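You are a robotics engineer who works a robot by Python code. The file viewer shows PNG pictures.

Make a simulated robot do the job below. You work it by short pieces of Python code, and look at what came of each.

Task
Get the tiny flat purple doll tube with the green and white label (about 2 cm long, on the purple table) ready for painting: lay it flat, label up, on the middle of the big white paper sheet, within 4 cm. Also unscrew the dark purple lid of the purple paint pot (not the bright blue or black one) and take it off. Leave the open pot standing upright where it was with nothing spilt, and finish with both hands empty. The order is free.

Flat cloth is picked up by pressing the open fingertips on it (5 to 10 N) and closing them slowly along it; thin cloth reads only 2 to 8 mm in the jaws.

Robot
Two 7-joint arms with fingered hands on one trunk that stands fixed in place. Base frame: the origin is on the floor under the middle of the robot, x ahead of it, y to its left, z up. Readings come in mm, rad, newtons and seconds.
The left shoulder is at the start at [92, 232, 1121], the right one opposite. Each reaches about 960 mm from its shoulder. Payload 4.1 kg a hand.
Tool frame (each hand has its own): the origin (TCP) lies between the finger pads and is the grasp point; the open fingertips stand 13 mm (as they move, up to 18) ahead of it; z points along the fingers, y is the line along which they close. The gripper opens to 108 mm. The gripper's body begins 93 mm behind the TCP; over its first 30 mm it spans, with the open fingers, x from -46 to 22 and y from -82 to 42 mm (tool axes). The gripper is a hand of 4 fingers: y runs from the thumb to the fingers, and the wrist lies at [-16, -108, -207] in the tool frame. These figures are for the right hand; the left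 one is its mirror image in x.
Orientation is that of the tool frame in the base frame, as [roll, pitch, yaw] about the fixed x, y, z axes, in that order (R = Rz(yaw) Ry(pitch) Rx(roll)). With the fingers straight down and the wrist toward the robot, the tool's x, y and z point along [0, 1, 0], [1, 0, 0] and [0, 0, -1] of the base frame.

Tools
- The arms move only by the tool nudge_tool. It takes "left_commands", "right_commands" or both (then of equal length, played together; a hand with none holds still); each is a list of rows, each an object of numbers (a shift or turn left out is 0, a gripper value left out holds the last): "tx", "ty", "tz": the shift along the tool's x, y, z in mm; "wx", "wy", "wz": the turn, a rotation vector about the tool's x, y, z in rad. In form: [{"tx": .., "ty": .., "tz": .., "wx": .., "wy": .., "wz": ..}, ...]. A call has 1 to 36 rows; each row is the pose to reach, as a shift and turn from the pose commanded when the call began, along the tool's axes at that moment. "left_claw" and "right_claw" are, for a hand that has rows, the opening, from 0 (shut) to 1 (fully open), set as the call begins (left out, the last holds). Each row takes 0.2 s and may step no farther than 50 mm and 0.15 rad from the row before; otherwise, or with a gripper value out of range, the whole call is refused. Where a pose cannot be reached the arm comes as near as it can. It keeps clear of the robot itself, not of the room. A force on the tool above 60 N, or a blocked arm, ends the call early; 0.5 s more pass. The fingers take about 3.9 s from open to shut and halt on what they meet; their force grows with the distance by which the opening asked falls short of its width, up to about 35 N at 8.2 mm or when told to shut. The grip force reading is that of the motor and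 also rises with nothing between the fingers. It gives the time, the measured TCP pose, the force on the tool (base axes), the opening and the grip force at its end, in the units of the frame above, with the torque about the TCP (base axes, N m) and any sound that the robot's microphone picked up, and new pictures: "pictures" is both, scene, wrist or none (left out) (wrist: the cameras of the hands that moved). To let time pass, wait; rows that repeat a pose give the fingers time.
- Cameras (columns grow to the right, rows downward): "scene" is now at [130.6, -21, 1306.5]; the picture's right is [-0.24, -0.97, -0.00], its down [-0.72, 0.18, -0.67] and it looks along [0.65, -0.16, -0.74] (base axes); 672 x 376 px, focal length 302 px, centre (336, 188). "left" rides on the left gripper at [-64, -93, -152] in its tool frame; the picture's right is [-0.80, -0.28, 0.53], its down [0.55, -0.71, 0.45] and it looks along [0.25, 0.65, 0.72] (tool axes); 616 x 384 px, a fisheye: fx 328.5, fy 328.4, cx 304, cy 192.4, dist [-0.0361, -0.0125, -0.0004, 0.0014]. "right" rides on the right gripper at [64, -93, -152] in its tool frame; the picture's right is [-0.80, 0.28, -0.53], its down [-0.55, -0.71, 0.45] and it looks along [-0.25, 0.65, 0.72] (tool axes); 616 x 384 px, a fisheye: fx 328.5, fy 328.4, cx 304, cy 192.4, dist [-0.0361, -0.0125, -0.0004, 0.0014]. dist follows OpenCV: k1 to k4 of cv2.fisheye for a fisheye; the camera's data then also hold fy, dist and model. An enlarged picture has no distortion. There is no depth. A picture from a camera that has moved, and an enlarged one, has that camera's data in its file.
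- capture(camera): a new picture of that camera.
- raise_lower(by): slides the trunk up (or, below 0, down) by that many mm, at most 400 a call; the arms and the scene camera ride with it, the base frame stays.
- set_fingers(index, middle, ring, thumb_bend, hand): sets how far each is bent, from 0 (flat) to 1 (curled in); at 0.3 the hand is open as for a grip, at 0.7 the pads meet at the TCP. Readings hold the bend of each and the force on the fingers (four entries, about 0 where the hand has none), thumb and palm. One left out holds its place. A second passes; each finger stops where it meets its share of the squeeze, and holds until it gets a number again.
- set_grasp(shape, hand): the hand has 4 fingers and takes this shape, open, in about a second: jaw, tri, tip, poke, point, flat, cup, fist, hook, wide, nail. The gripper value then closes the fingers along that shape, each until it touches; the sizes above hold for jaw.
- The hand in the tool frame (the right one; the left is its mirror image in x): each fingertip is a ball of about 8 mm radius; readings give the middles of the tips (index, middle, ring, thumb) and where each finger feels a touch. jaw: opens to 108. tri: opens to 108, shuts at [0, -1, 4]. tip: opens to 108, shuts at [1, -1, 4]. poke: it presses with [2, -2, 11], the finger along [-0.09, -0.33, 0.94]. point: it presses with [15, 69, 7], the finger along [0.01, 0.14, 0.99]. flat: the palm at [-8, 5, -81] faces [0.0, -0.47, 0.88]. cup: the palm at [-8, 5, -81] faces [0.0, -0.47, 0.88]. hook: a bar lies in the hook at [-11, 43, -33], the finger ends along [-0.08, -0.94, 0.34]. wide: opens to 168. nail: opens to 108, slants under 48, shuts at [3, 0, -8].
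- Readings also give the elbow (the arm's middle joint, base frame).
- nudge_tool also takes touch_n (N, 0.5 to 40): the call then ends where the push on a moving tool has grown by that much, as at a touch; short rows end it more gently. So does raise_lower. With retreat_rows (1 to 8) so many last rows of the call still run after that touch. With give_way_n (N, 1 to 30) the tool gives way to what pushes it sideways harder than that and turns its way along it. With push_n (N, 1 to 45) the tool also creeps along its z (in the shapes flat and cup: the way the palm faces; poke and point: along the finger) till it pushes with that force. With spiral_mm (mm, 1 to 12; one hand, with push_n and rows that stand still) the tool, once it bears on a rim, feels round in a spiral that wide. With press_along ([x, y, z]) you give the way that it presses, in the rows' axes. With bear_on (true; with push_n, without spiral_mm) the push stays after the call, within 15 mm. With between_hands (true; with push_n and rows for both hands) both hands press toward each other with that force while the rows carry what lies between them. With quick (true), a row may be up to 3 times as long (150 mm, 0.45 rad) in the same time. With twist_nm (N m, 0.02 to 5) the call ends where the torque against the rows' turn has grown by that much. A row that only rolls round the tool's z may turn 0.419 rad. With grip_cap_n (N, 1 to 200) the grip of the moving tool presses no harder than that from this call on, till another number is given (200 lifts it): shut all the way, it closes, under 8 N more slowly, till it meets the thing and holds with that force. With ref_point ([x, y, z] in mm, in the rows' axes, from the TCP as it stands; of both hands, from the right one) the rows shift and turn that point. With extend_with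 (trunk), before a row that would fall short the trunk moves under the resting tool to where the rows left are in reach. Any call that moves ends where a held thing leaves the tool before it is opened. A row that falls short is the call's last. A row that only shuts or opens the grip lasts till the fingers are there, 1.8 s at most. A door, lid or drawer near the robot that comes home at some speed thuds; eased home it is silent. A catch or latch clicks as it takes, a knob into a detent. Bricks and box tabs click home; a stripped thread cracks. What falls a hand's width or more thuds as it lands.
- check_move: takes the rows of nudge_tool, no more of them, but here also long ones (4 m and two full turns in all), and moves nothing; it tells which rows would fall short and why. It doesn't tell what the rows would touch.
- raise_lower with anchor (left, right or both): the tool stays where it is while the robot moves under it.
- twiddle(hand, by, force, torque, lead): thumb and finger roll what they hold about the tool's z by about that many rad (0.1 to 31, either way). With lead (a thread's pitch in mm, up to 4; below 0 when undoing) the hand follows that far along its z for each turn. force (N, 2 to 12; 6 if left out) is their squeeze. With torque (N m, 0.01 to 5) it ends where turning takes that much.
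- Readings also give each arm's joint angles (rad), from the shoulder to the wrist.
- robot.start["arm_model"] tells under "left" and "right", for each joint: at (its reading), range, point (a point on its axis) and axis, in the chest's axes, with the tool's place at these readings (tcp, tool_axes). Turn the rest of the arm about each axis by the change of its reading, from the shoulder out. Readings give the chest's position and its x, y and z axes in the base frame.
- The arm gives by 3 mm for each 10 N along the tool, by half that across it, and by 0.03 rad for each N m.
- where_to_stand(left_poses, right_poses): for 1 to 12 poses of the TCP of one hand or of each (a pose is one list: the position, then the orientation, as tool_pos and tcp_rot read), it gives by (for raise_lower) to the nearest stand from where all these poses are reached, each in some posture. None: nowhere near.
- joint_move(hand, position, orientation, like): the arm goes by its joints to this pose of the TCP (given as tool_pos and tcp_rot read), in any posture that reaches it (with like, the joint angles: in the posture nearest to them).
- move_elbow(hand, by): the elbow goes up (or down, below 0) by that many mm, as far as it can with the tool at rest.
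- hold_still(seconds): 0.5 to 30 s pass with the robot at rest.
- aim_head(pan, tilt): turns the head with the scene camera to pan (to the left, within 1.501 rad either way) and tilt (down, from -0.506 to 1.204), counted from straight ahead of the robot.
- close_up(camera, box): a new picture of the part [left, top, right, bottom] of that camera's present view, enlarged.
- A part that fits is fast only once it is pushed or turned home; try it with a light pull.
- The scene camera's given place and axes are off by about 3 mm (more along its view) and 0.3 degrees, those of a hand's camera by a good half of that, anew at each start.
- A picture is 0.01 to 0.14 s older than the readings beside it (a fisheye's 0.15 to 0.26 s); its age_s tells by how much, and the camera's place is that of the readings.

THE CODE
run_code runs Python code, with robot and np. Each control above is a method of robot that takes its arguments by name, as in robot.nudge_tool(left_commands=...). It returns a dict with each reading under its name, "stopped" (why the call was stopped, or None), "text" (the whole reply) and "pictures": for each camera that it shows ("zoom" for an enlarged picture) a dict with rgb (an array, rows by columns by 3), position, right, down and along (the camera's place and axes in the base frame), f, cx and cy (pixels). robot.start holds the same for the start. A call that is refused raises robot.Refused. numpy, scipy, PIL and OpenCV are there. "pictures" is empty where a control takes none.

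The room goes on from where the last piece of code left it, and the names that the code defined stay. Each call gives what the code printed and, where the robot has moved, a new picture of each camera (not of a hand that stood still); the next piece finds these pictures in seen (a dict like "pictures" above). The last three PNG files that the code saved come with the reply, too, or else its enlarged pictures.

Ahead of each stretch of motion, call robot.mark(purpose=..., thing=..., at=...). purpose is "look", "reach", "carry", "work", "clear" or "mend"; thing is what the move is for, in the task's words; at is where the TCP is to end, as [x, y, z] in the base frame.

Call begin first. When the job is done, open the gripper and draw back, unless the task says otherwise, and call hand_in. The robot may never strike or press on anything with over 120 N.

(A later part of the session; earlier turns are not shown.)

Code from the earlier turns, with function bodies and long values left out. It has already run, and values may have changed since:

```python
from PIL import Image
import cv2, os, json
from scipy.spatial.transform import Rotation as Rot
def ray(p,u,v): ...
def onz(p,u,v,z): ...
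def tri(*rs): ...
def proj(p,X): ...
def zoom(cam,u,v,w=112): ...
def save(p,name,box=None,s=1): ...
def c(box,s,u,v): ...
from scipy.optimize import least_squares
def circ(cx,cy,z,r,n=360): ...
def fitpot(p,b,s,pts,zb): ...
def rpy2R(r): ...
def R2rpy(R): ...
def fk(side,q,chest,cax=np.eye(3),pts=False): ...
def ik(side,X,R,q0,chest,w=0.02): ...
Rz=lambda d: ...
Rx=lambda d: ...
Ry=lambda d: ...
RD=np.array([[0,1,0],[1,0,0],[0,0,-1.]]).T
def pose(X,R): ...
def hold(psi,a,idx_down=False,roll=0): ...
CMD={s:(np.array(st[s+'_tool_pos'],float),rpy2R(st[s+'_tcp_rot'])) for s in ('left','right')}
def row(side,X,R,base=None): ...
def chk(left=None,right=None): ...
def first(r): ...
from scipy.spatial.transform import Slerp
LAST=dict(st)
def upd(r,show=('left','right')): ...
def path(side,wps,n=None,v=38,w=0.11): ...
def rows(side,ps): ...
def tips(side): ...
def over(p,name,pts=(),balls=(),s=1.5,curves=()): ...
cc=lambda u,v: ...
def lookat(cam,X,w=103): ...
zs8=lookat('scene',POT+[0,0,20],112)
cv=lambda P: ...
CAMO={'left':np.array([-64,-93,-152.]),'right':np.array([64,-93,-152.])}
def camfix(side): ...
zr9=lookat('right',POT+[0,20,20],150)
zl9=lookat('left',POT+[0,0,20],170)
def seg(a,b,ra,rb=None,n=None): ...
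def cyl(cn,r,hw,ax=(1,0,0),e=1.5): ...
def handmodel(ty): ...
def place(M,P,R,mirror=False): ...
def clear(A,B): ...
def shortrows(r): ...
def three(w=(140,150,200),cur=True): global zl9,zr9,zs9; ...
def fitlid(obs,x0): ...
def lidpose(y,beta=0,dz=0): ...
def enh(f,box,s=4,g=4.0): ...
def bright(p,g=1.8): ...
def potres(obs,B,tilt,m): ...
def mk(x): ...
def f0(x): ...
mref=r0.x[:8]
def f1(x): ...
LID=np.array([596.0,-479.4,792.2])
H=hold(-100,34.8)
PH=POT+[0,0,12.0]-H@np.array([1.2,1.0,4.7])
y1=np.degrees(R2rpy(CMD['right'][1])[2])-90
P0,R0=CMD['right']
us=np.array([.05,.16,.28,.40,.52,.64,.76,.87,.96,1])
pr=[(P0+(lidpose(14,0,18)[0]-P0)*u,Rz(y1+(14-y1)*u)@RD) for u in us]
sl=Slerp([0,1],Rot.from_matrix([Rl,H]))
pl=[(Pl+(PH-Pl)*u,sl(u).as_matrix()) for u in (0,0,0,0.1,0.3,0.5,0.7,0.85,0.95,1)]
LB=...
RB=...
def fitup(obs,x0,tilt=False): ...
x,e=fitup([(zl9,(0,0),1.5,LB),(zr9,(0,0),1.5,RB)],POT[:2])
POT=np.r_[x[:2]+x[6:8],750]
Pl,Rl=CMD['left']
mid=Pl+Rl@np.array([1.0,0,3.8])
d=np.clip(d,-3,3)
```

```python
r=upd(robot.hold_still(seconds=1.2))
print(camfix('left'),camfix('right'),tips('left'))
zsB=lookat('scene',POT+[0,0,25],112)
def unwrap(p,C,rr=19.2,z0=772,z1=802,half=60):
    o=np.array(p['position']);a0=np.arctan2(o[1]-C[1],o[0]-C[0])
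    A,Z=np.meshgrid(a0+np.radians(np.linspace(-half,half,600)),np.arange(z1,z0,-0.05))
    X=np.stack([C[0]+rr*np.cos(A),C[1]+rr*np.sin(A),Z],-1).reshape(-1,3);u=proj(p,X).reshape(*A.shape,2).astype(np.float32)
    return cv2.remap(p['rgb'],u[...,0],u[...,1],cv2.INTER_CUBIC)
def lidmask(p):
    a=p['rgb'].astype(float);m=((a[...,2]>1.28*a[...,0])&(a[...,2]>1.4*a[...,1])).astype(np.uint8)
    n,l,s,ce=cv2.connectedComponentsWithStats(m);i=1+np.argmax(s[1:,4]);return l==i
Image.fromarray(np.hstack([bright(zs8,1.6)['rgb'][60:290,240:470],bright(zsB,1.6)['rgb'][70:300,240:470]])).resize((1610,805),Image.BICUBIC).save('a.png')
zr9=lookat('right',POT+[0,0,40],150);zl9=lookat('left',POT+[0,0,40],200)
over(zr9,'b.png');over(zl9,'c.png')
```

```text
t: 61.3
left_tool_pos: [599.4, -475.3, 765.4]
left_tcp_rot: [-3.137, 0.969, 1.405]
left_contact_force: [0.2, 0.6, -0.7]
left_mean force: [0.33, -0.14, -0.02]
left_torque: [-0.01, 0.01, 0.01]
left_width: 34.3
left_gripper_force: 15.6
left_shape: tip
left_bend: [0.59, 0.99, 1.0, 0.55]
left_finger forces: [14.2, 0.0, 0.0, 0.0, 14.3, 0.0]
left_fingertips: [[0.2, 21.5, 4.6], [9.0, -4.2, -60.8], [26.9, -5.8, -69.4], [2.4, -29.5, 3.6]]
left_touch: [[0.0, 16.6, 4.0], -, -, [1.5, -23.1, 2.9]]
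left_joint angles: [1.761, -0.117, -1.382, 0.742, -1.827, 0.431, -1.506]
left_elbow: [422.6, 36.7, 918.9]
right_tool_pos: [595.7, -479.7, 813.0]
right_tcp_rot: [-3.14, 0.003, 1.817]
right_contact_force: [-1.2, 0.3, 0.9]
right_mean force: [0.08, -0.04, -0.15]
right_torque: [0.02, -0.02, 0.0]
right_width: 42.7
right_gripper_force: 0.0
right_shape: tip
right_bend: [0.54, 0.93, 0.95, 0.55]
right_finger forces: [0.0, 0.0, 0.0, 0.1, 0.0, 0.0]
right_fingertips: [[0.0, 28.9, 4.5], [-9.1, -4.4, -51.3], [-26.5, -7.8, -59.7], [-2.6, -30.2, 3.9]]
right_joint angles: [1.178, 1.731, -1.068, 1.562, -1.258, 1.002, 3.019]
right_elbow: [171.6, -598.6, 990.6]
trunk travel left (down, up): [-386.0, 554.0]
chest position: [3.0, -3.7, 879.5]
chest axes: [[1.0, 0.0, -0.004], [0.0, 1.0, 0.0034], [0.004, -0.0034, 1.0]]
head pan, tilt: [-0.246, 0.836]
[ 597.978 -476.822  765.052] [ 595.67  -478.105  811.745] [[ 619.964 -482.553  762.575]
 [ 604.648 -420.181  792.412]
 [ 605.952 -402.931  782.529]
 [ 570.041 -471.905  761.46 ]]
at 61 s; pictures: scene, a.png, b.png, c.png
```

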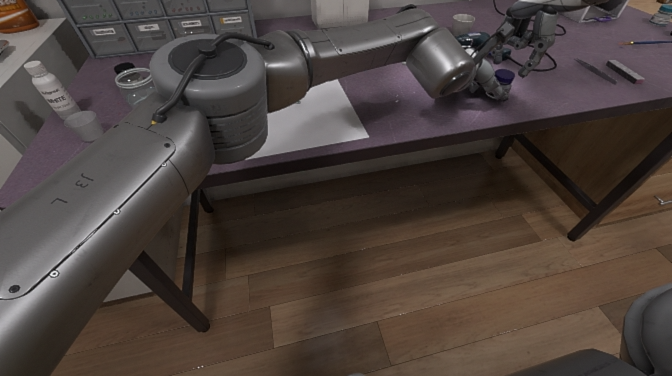

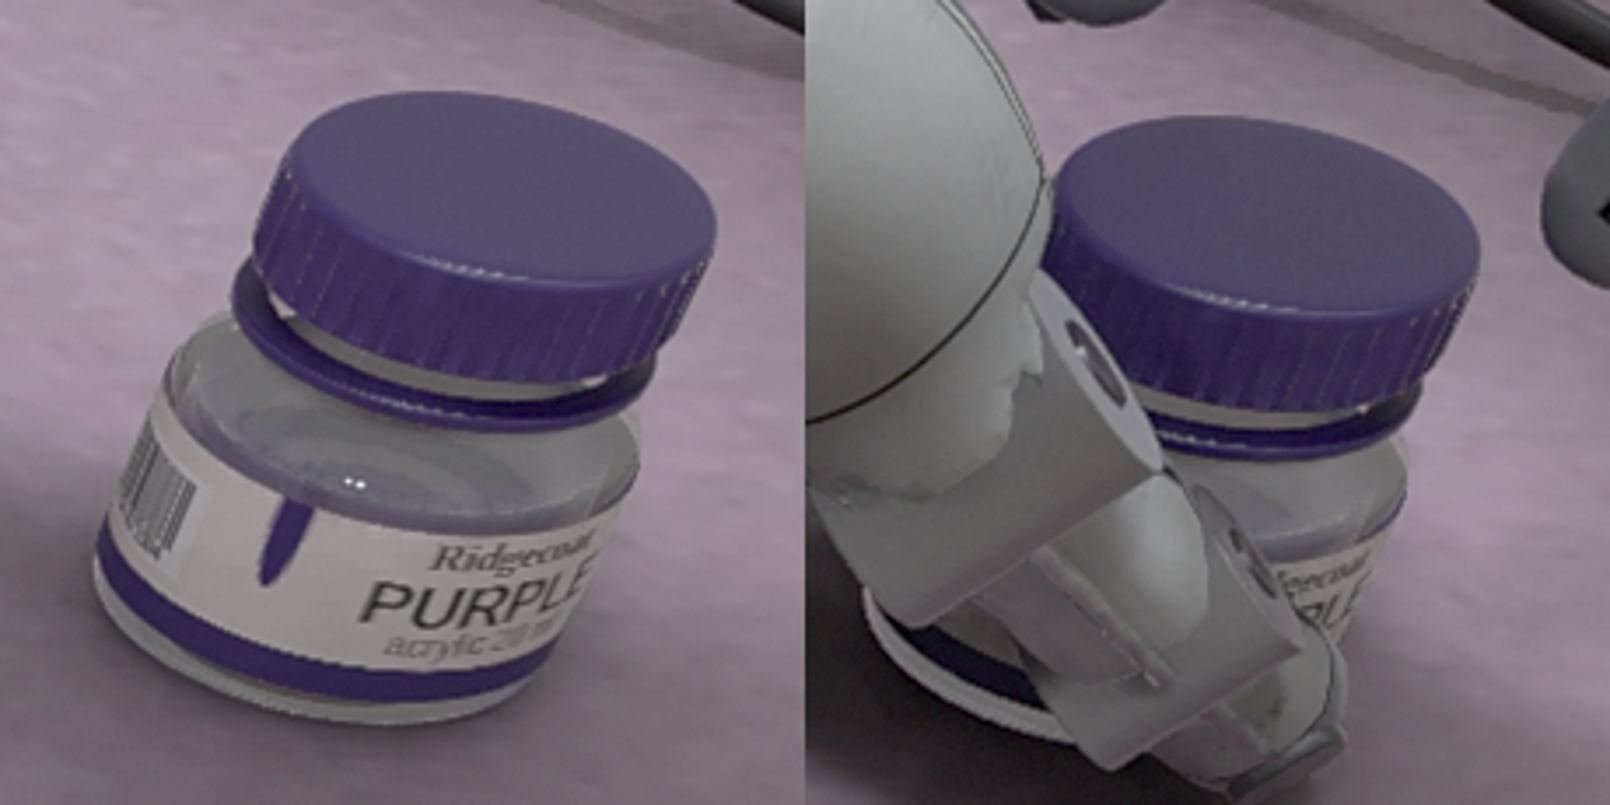

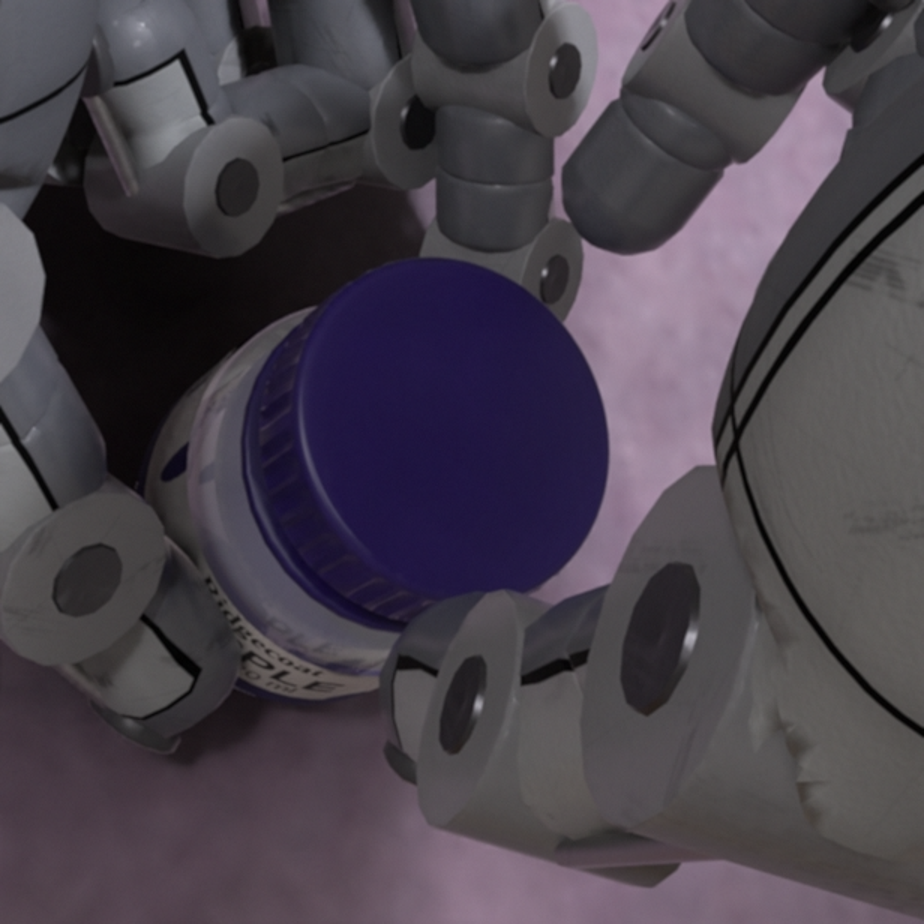

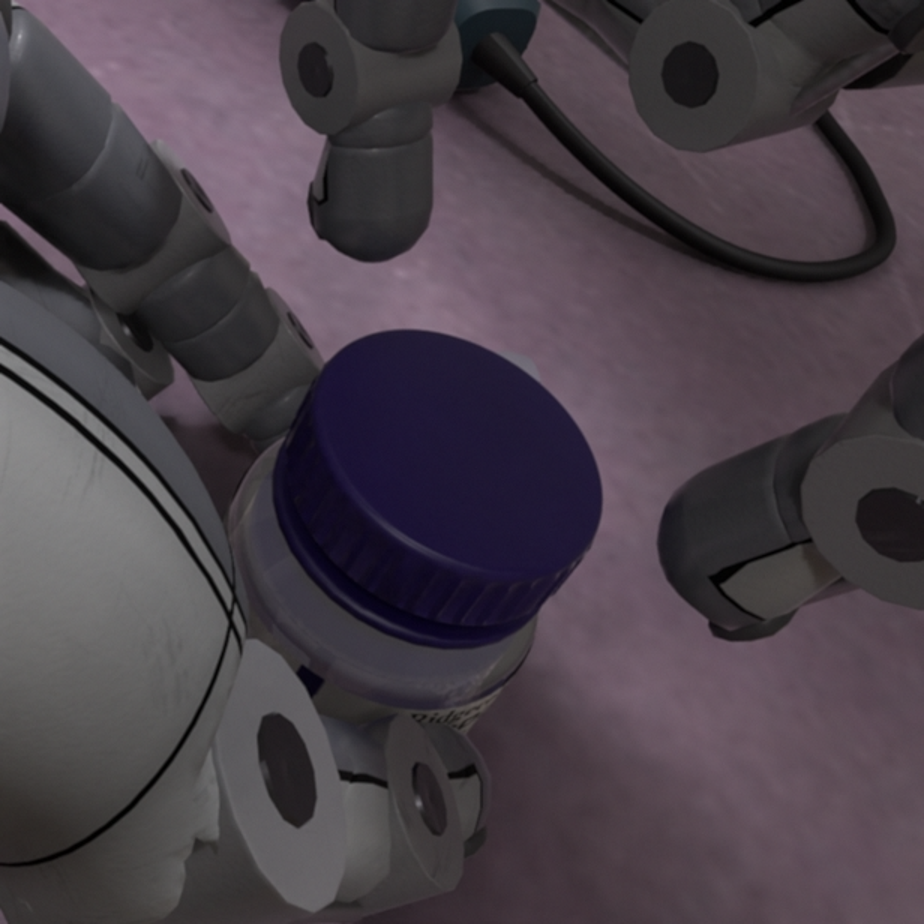

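```python
def silfit(p,x0):
    # fit lid silhouette (top ellipse + sides) -> centre xy at fixed z
    m=lidmask(p).astype(np.uint8);m=cv2.morphologyEx(m,cv2.MORPH_CLOSE,np.ones((3,3),np.uint8))
    cs,_=cv2.findContours(m,cv2.RETR_EXTERNAL,cv2.CHAIN_APPROX_NONE);C=max(cs,key=len)[:,0].astype(float)
    dirs=np.array([[np.cos(a),-np.sin(a)] for a in np.radians(np.arange(-10,140,6))]);h=(C@dirs.T).max(0)+0.5
    f=lambda x:(proj(p,circ(x[0],x[1],794.7,x[2]))@dirs.T).max(0)-h
    r=least_squares(f,list(x0)+[19]);return r.x,np.std(r.fun)
ims=[]
for p in (zs8,zsB):
    x,e=silfit(p,[594,-486]);print(x,e);U=unwrap(p,x,19.2,765,800);ims.append(U)
    g=U.astype(float)[...,1]
    for a,b in ((270,330),(330,390),(390,450)):
        pr_=g[:,a:b].mean(1);d=np.gradient(cv2.GaussianBlur(pr_[:,None],(0,0),2)[:,0]);z=800-0.05*np.arange(len(pr_))
        def ed(z0,z1,sg):
            k=(z<z1)&(z>z0);w=np.clip(sg*d[k]-0.5*np.max(sg*d[k]),0,None);return (w*z[k]).sum()/w.sum()
        e1=ed(784.8,788,1);e2=ed(782.5,785.5,-1);e3=ed(778.5,782,1);print('  ',round(e1,2),round(e2,2),round(e3,2),'gap',round(e1-e3,2))
Image.fromarray((255*(np.hstack(ims)/255.)**0.55).astype(np.uint8)).save('a.png')
print(LAST['left_gripper_force'])
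```

```text
[ 594.257 -487.893   18.362] 0.13761090534302653
   785.24 783.36 781.78 gap 3.47
   785.23 783.39 781.2 gap 4.03
   785.27 783.57 780.15 gap 5.12
[ 600.471 -485.346   18.182] 0.22118065077557428
   784.86 782.77 781.02 gap 3.85
   784.87 782.83 780.13 gap 4.74
   784.87 783.04 779.76 gap 5.1
15.6
at 61 s; pictures: a.png
```

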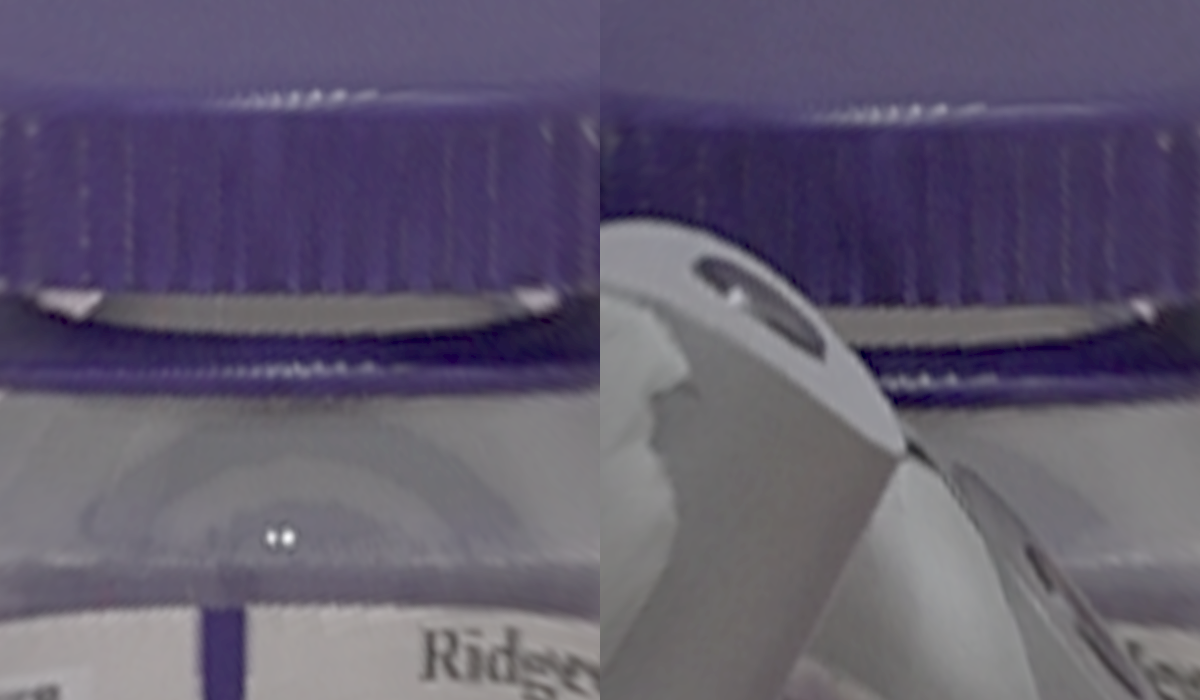

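```python
def avgfix(side):
    P=np.array(LAST[side+'_tool_pos'],float);R=rpy2R(LAST[side+'_tcp_rot']);CMD[side]=(P,R);Pc=camfix(side);CMD[side]=((P+Pc)/2,R);return CMD[side][0]
avgfix('right');P0,R0=CMD['right']
robot.mark(purpose='mend',thing='dark purple lid of the purple paint pot',at=list(lidpose(14)[0]))
r=upd(robot.nudge_tool(right_commands=rows('right',[(P0+[0,0,8],R0),(P0+[0,0,15],R0)]),left_commands=[dict()]*2,left_claw=0),())
r=upd(robot.set_grasp(shape='tri',hand='right'),())
print(LAST['right_fingertips'],LAST['left_gripper_force'],LAST['left_finger forces'])
avgfix('right');P0,R0=CMD['right']
r=upd(robot.nudge_tool(right_commands=rows('right',[(P0-[0,0,h],R0) for h in (0.3,0.7,1.2,2,3,4,5.5,7,9,11,13,14)]),right_claw=42/108))
print(avgfix('left'),avgfix('right'),tips('right'))
three(cur=False)
```

```text
t: 62.2
left joints allow a turn about the tool's z of: [0.349, 0.0]
right joints allow a turn about the tool's z of: [0.0, -1.745]
trunk travel left (down, up): [-386.0, 554.0]
chest position: [3.0, -3.7, 879.5]
chest axes: [[1.0, 0.0, -0.004], [0.0, 1.0, 0.0034], [0.004, -0.0034, 1.0]]
head pan, tilt: [-0.246, 0.836]
t: 63.1
trunk travel left (down, up): [-386.0, 554.0]
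chest position: [3.0, -3.7, 879.5]
chest axes: [[1.0, 0.0, -0.004], [0.0, 1.0, 0.0034], [0.004, -0.0034, 1.0]]
head pan, tilt: [-0.246, 0.836]
[[6.8, 59.5, 4.3], [-9.8, 57.1, 5.0], [-26.5, -7.8, -59.7], [-6.8, -59.6, 2.0]] 15.6 [13.8, 0.0, 0.1, 0.1, 13.9, 0.0]
t: 67.1
left_tool_pos: [599.3, -475.4, 765.4]
left_tcp_rot: [-3.137, 0.969, 1.405]
left_contact_force: [0.7, -0.1, -0.6]
left_torque: [0.04, -0.02, -0.01]
left_width: 34.6
left_gripper_force: 16.0
left_shape: tip
left_bend: [0.59, 1.0, 1.0, 0.55]
left_finger forces: [14.5, 0.0, 0.0, 0.1, 14.6, 0.1]
left_fingertips: [[-1.2, 22.2, 4.0], [9.0, -1.7, -63.4], [26.9, -5.2, -70.8], [1.3, -28.9, 3.1]]
left_touch: [[-1.6, 18.0, 3.8], -, -, [2.2, -23.3, 2.6]]
left_joint angles: [1.763, -0.115, -1.381, 0.742, -1.826, 0.433, -1.508]
left_elbow: [421.3, 35.2, 918.2]
right_tool_pos: [596.5, -478.8, 814.0]
right_tcp_rot: [-3.14, 0.003, 1.817]
right_contact_force: [-0.2, -0.6, -0.4]
right_torque: [-0.05, 0.01, 0.02]
right_width: 42.0
right_gripper_force: 0.0
right_shape: tri
right_bend: [0.55, 0.55, 0.95, 0.54]
right_finger forces: [0.0, 0.0, 0.0, 0.0, 0.1, 0.0]
right_fingertips: [[9.6, 28.7, 3.4], [-10.7, 27.9, 4.0], [-26.5, -7.8, -59.7], [-2.4, -28.9, 3.5]]
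right_joint angles: [1.241, 1.737, -1.136, 1.564, -1.248, 0.995, 3.018]
right_elbow: [170.7, -598.0, 991.9]
right joints allow a turn about the tool's z of: [0.0, -1.745]
trunk travel left (down, up): [-386.0, 554.0]
chest position: [3.1, -2.4, 879.6]
chest axes: [[1.0, 0.0, -0.004], [0.0, 1.0, 0.0034], [0.004, -0.0034, 1.0]]
head pan, tilt: [-0.246, 0.836]
[ 598.639 -476.161  765.176] [ 596.135 -478.853  814.372] [[ 621.992 -462.506  810.526]
 [ 626.163 -482.391  809.988]
 [ 595.442 -506.205  873.792]
 [ 569.054 -488.183  810.553]]
at 67 s; pictures: scene, a.png, b.png, c.png
```

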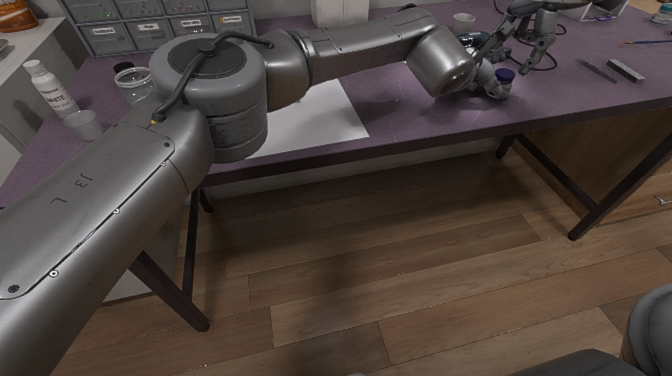

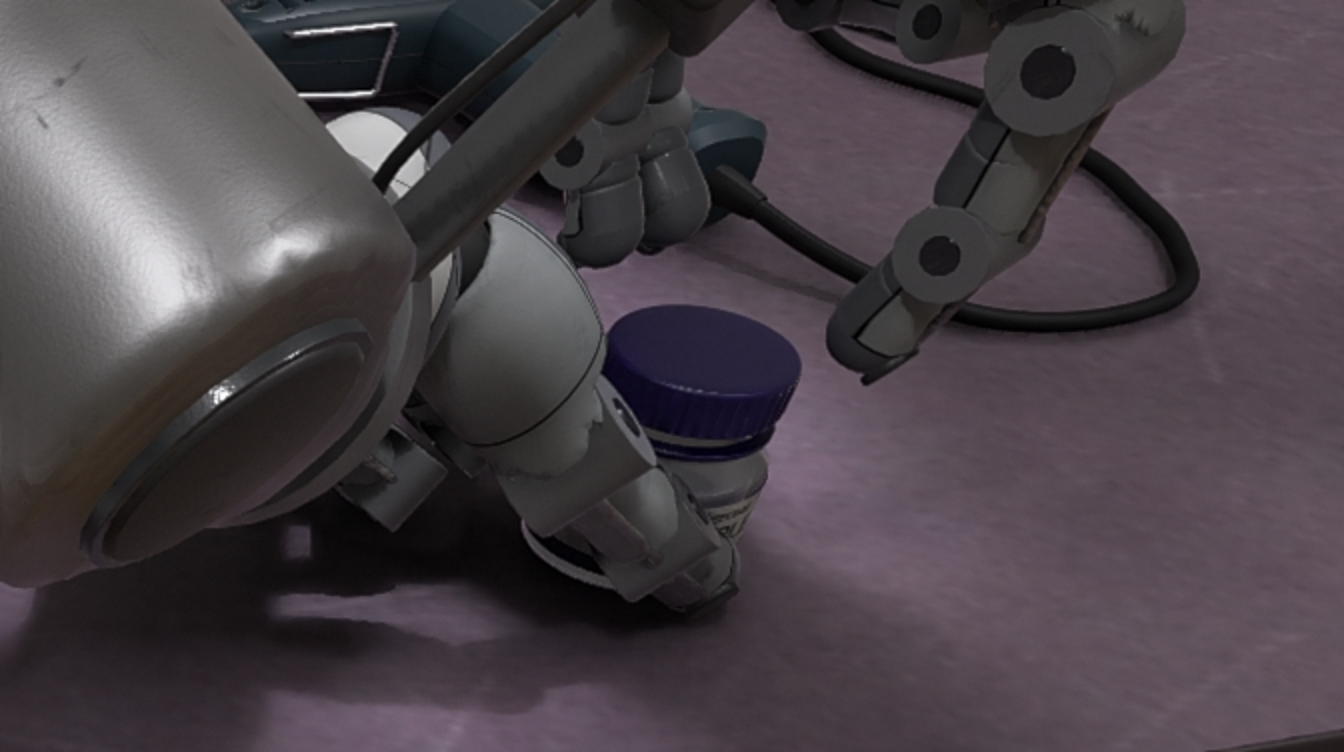

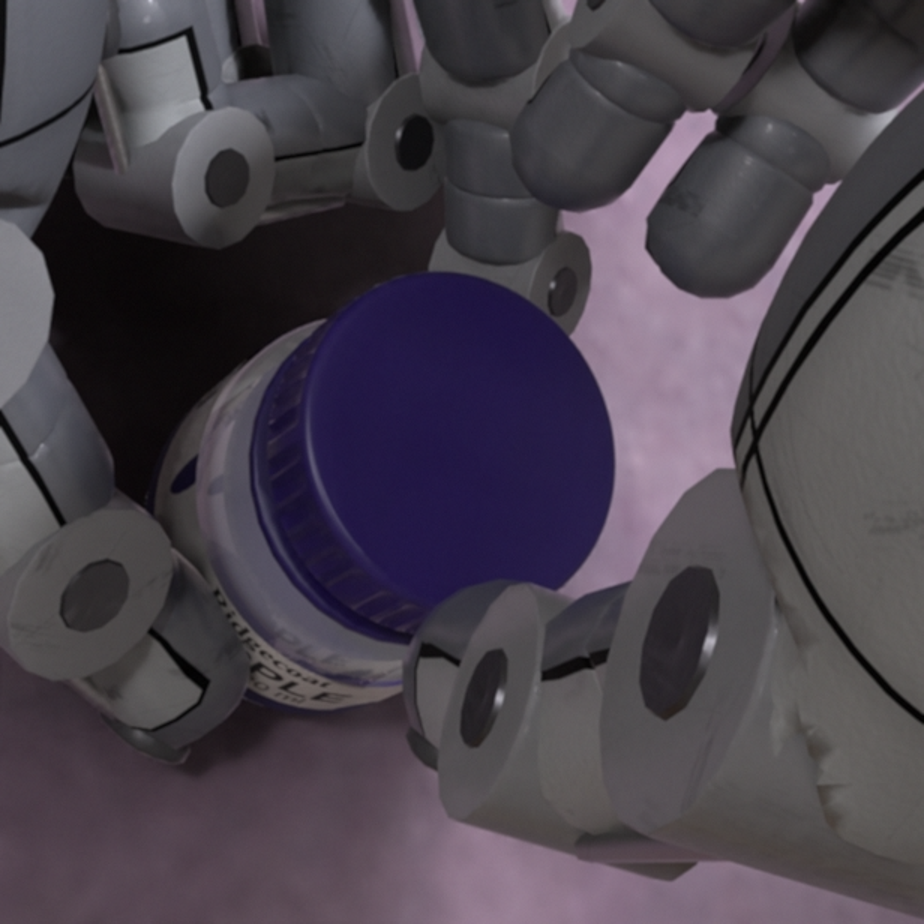

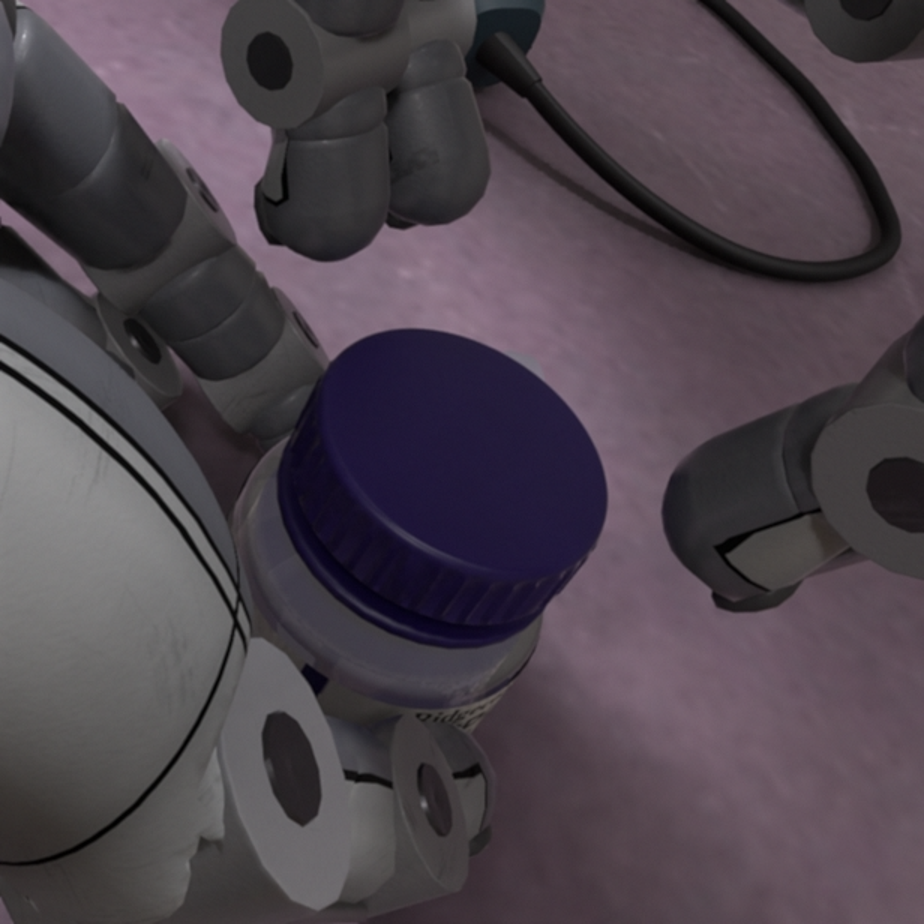

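```python
robot.mark(purpose='mend',thing='purple paint pot',at=list(CMD['left'][0]))
def brief():
    for s in ('left','right'):
        print(s,{k:LAST.get(s+'_'+k) for k in ('tool_pos','tcp_rot','contact_force','torque','gripper_force','finger forces')});print('   ',LAST[s+'_fingertips'],[l for l in LAST['text'].split('\n') if l.startswith(s+'_touch')])
    print(LAST['t'],LAST['stopped'],[l for l in LAST['text'].split('\n') if 'sound' in l or 'heard' in l or 'reach' in l])
def quiet(r):
    LAST.update({k:v for k,v in r.items() if k!='pictures'});avgfix('left');avgfix('right');return r
quiet(robot.nudge_tool(left_commands=[dict()],left_claw=0,grip_cap_n=200));brief()
if LAST['left_gripper_force']<28:
    Pl,Rl=CMD['left']
    quiet(robot.nudge_tool(left_commands=rows('left',[(Pl,Rl),(Pl-1.2*Rl[:,1]+[0,0,0.4],Rl),(Pl-2.4*Rl[:,1]+[0,-0.5,0.8],Rl)]),left_claw=48/108));brief()
    three(cur=False)
```

```text
left {'tool_pos': [599.3, -475.4, 765.4], 'tcp_rot': [-3.137, 0.969, 1.405], 'contact_force': [-0.5, 0.1, -0.6], 'torque': [0.01, 0.0, 0.01], 'gripper_force': 16.0, 'finger forces': [14.6, 0.0, 0.0, 0.0, 14.6, 0.0]}
    [[-1.2, 22.2, 4.0], [9.0, -1.7, -63.4], [26.9, -5.2, -70.8], [1.3, -28.9, 3.1]] ['left_touch: [[-1.1, 17.9, 4.1], -, -, [2.4, -22.7, 3.5]]']
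right {'tool_pos': [596.4, -478.8, 814.0], 'tcp_rot': [-3.14, 0.003, 1.817], 'contact_force': [-0.2, -0.7, 0.5], 'torque': [0.02, -0.01, 0.0], 'gripper_force': 0.0, 'finger forces': [0.1, 0.0, 0.1, 0.0, 0.1, 0.0]}
    [[9.6, 28.7, 3.4], [-10.7, 27.9, 4.0], [-26.5, -7.8, -59.7], [-2.4, -28.9, 3.5]] []
67.3 None []
left {'tool_pos': [596.7, -476.2, 764.5], 'tcp_rot': [-3.137, 0.969, 1.405], 'contact_force': [-0.2, -0.2, 1.0], 'torque': [-0.02, -0.03, 0.01], 'gripper_force': 0.1, 'finger forces': [0.0, 0.0, 0.0, 0.1, 0.0, 0.1]}
    [[-0.7, 31.7, 4.2], [8.6, -3.9, -51.0], [27.8, -8.0, -60.7], [2.9, -32.6, 2.8]] []
right {'tool_pos': [596.4, -478.8, 814.1], 'tcp_rot': [-3.14, 0.003, 1.817], 'contact_force': [-0.4, -0.3, 0.3], 'torque': [0.0, 0.02, 0.03], 'gripper_force': 0.2, 'finger forces': [0.0, 0.1, 0.0, 0.0, 0.0, 0.1]}
    [[9.6, 28.7, 3.4], [-10.7, 27.9, 4.0], [-26.5, -7.8, -59.7], [-2.4, -28.9, 3.5]] []
69.2 None []
at 69 s; pictures: scene, left, a.png, b.png, c.png
```

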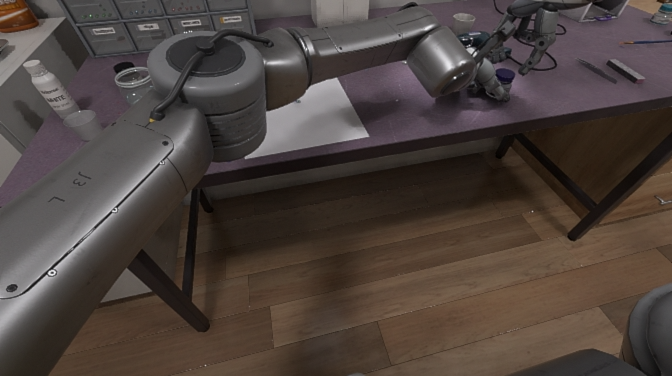

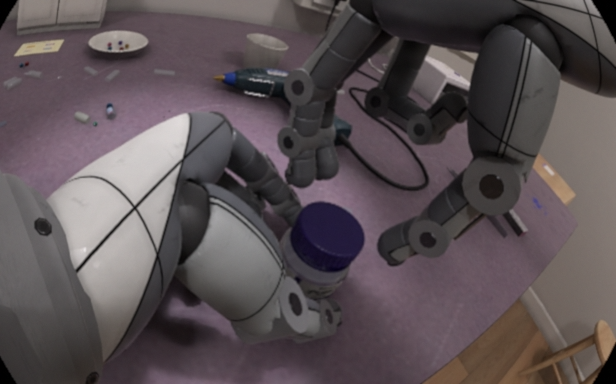

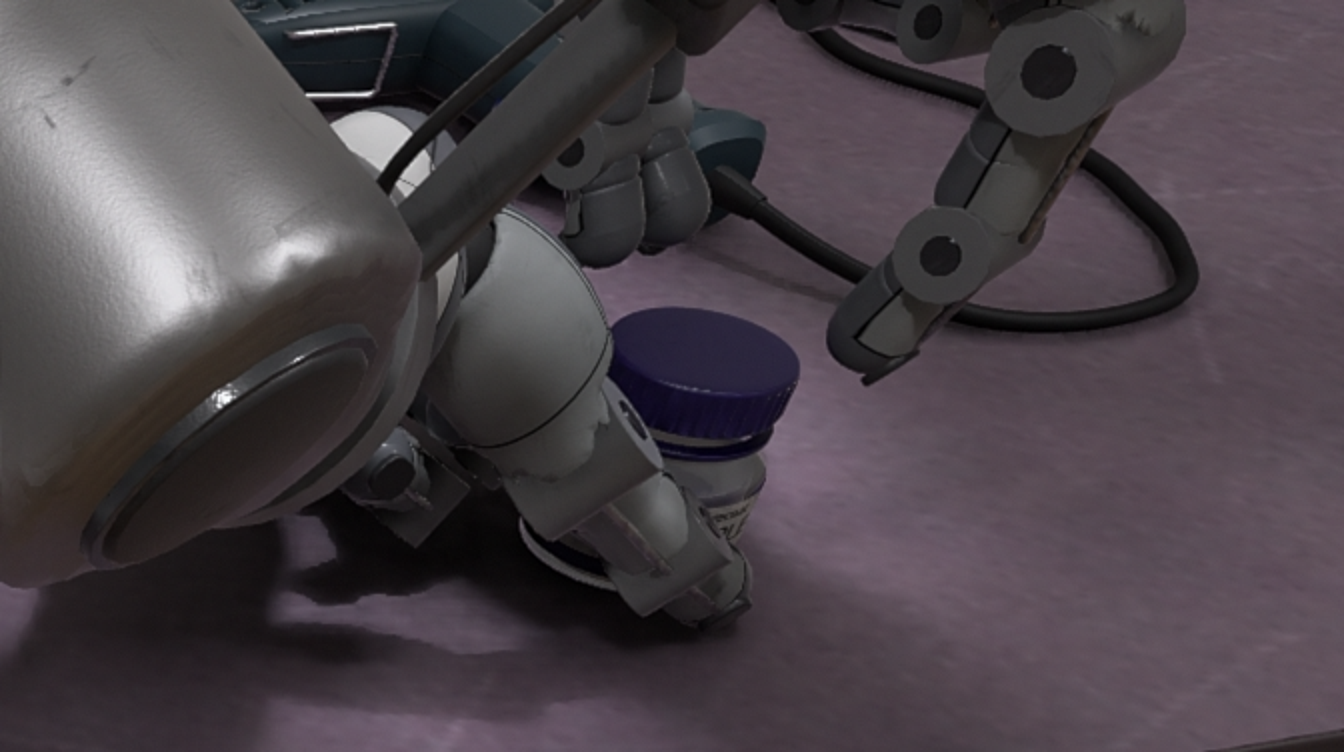

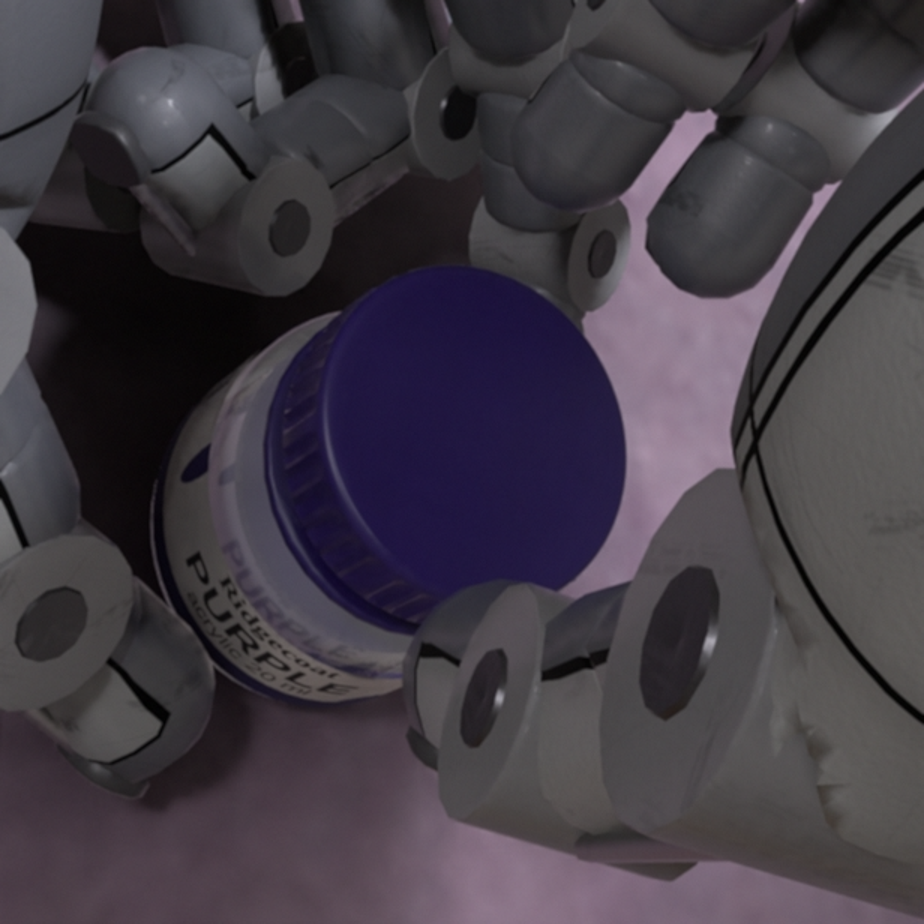

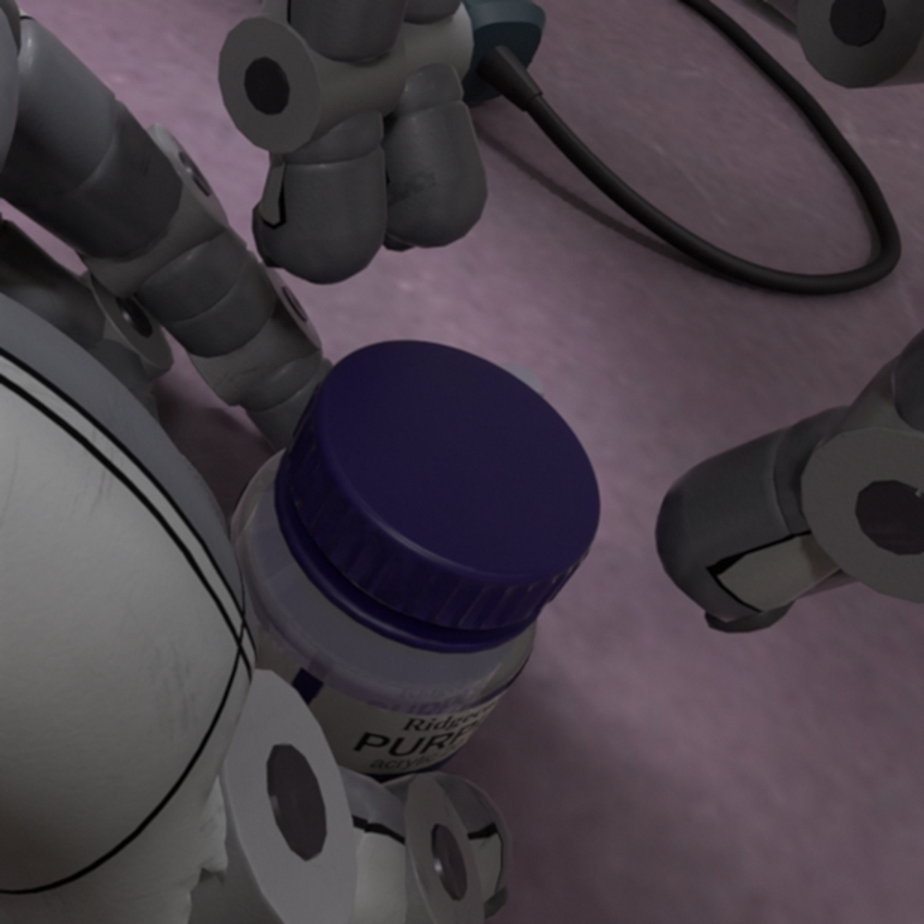

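```python
LB={'top':[(410,339),(495,361),(570,428),(599,500),(570,556),(495,575),(425,553),(355,495),(322,415),(347,360)],'lidbot':[(293,470),(320,545),(390,607),(470,629),(527,617)],'ring':[(276,490),(310,572),(380,630),(465,651),(518,636)],'labtop':[(270,635),(330,680),(410,708),(480,703)],'labbot':[(380,779),(430,770),(455,750)]}
RB={'top':[(455,266),(540,292),(602,365),(627,455),(610,540),(375,545),(338,475),(326,400),(355,308)],'lidbot':[(283,445),(300,525),(350,595)],'ring':[(263,450),(285,540),(340,612)],'labtop':[(212,465),(229,545),(280,622),(345,665)],'labbot':[(155,515),(175,600),(235,670),(325,700)]}
x,e=fitup([(zl9,(0,0),1.5,LB),(zr9,(0,0),1.5,RB)],POT[:2]);print(x,e)
Rl=CMD['left'][1];Plc=np.array(zl9['position'])-Rl@CAMO['left']
POT=np.r_[x[:2]+x[6:8],750]
T=np.array([Plc+Rl@np.array(t) for t in LAST['left_fingertips']])[[0,3]]
fw=Rz(-100)@np.array([1,0,0.]);off=(POT-T.mean(0));print('pot ahead of pinch',off@fw,'lateral',off@Rl[:,1],T)
Rr_=CMD['right'][1];Prc=np.array(zr9['position'])-Rr_@CAMO['right']
print('lid top in right tool',Rr_.T@(np.r_[x[:2],795+x[2]]+x[3:6]-Prc))
d=fw*float(np.clip(off@fw+1.3,0,3))+[0,0,0.5]
print(d)
robot.mark(purpose='mend',thing='purple paint pot',at=list(CMD['left'][0]+d))
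Pl,Rl=CMD['left']
quiet(robot.nudge_tool(left_commands=rows('left',[(Pl+d,Rl)])))
quiet(robot.nudge_tool(left_commands=[dict()],left_claw=0));brief()
three(cur=False)
```

```text
[ 594.699 -477.281   -0.133    1.838    0.083   -0.922   -0.259   -0.012   -0.948] 0.3836918439078948
pot ahead of pinch -0.7693140737475209 lateral -0.10422639455190603 [[ 625.868 -485.075  763.769]
 [ 563.023 -471.076  761.761]]
lid top in right tool [ 1.628  1.217 20.892]
[-0.092 -0.523  0.5  ]
left {'tool_pos': [595.7, -475.7, 765.3], 'tcp_rot': [-3.137, 0.969, 1.405], 'contact_force': [-1.4, -1.2, 0.9], 'torque': [0.04, 0.01, -0.01], 'gripper_force': 35.4, 'finger forces': [30.2, 0.0, 0.1, 0.0, 30.3, 0.1]}
    [[-0.2, 24.7, 4.0], [8.9, -4.1, -58.1], [26.3, -7.2, -66.6], [2.6, -24.1, 2.4]] ['left_touch: [[-0.6, 21.0, 3.9], -, -, [0.7, -19.5, 1.9]]']
right {'tool_pos': [596.4, -478.9, 814.1], 'tcp_rot': [-3.14, 0.003, 1.817], 'contact_force': [-0.4, 0.5, -0.8], 'torque': [0.0, -0.02, -0.01], 'gripper_force': 0.1, 'finger forces': [0.0, 0.1, 0.0, 0.0, 0.0, 0.0]}
    [[9.6, 28.7, 3.4], [-10.7, 27.9, 4.0], [-26.5, -7.8, -59.7], [-2.4, -28.9, 3.5]] []
71.4 None []
at 71 s; pictures: scene, left, a.png, b.png, c.png
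```

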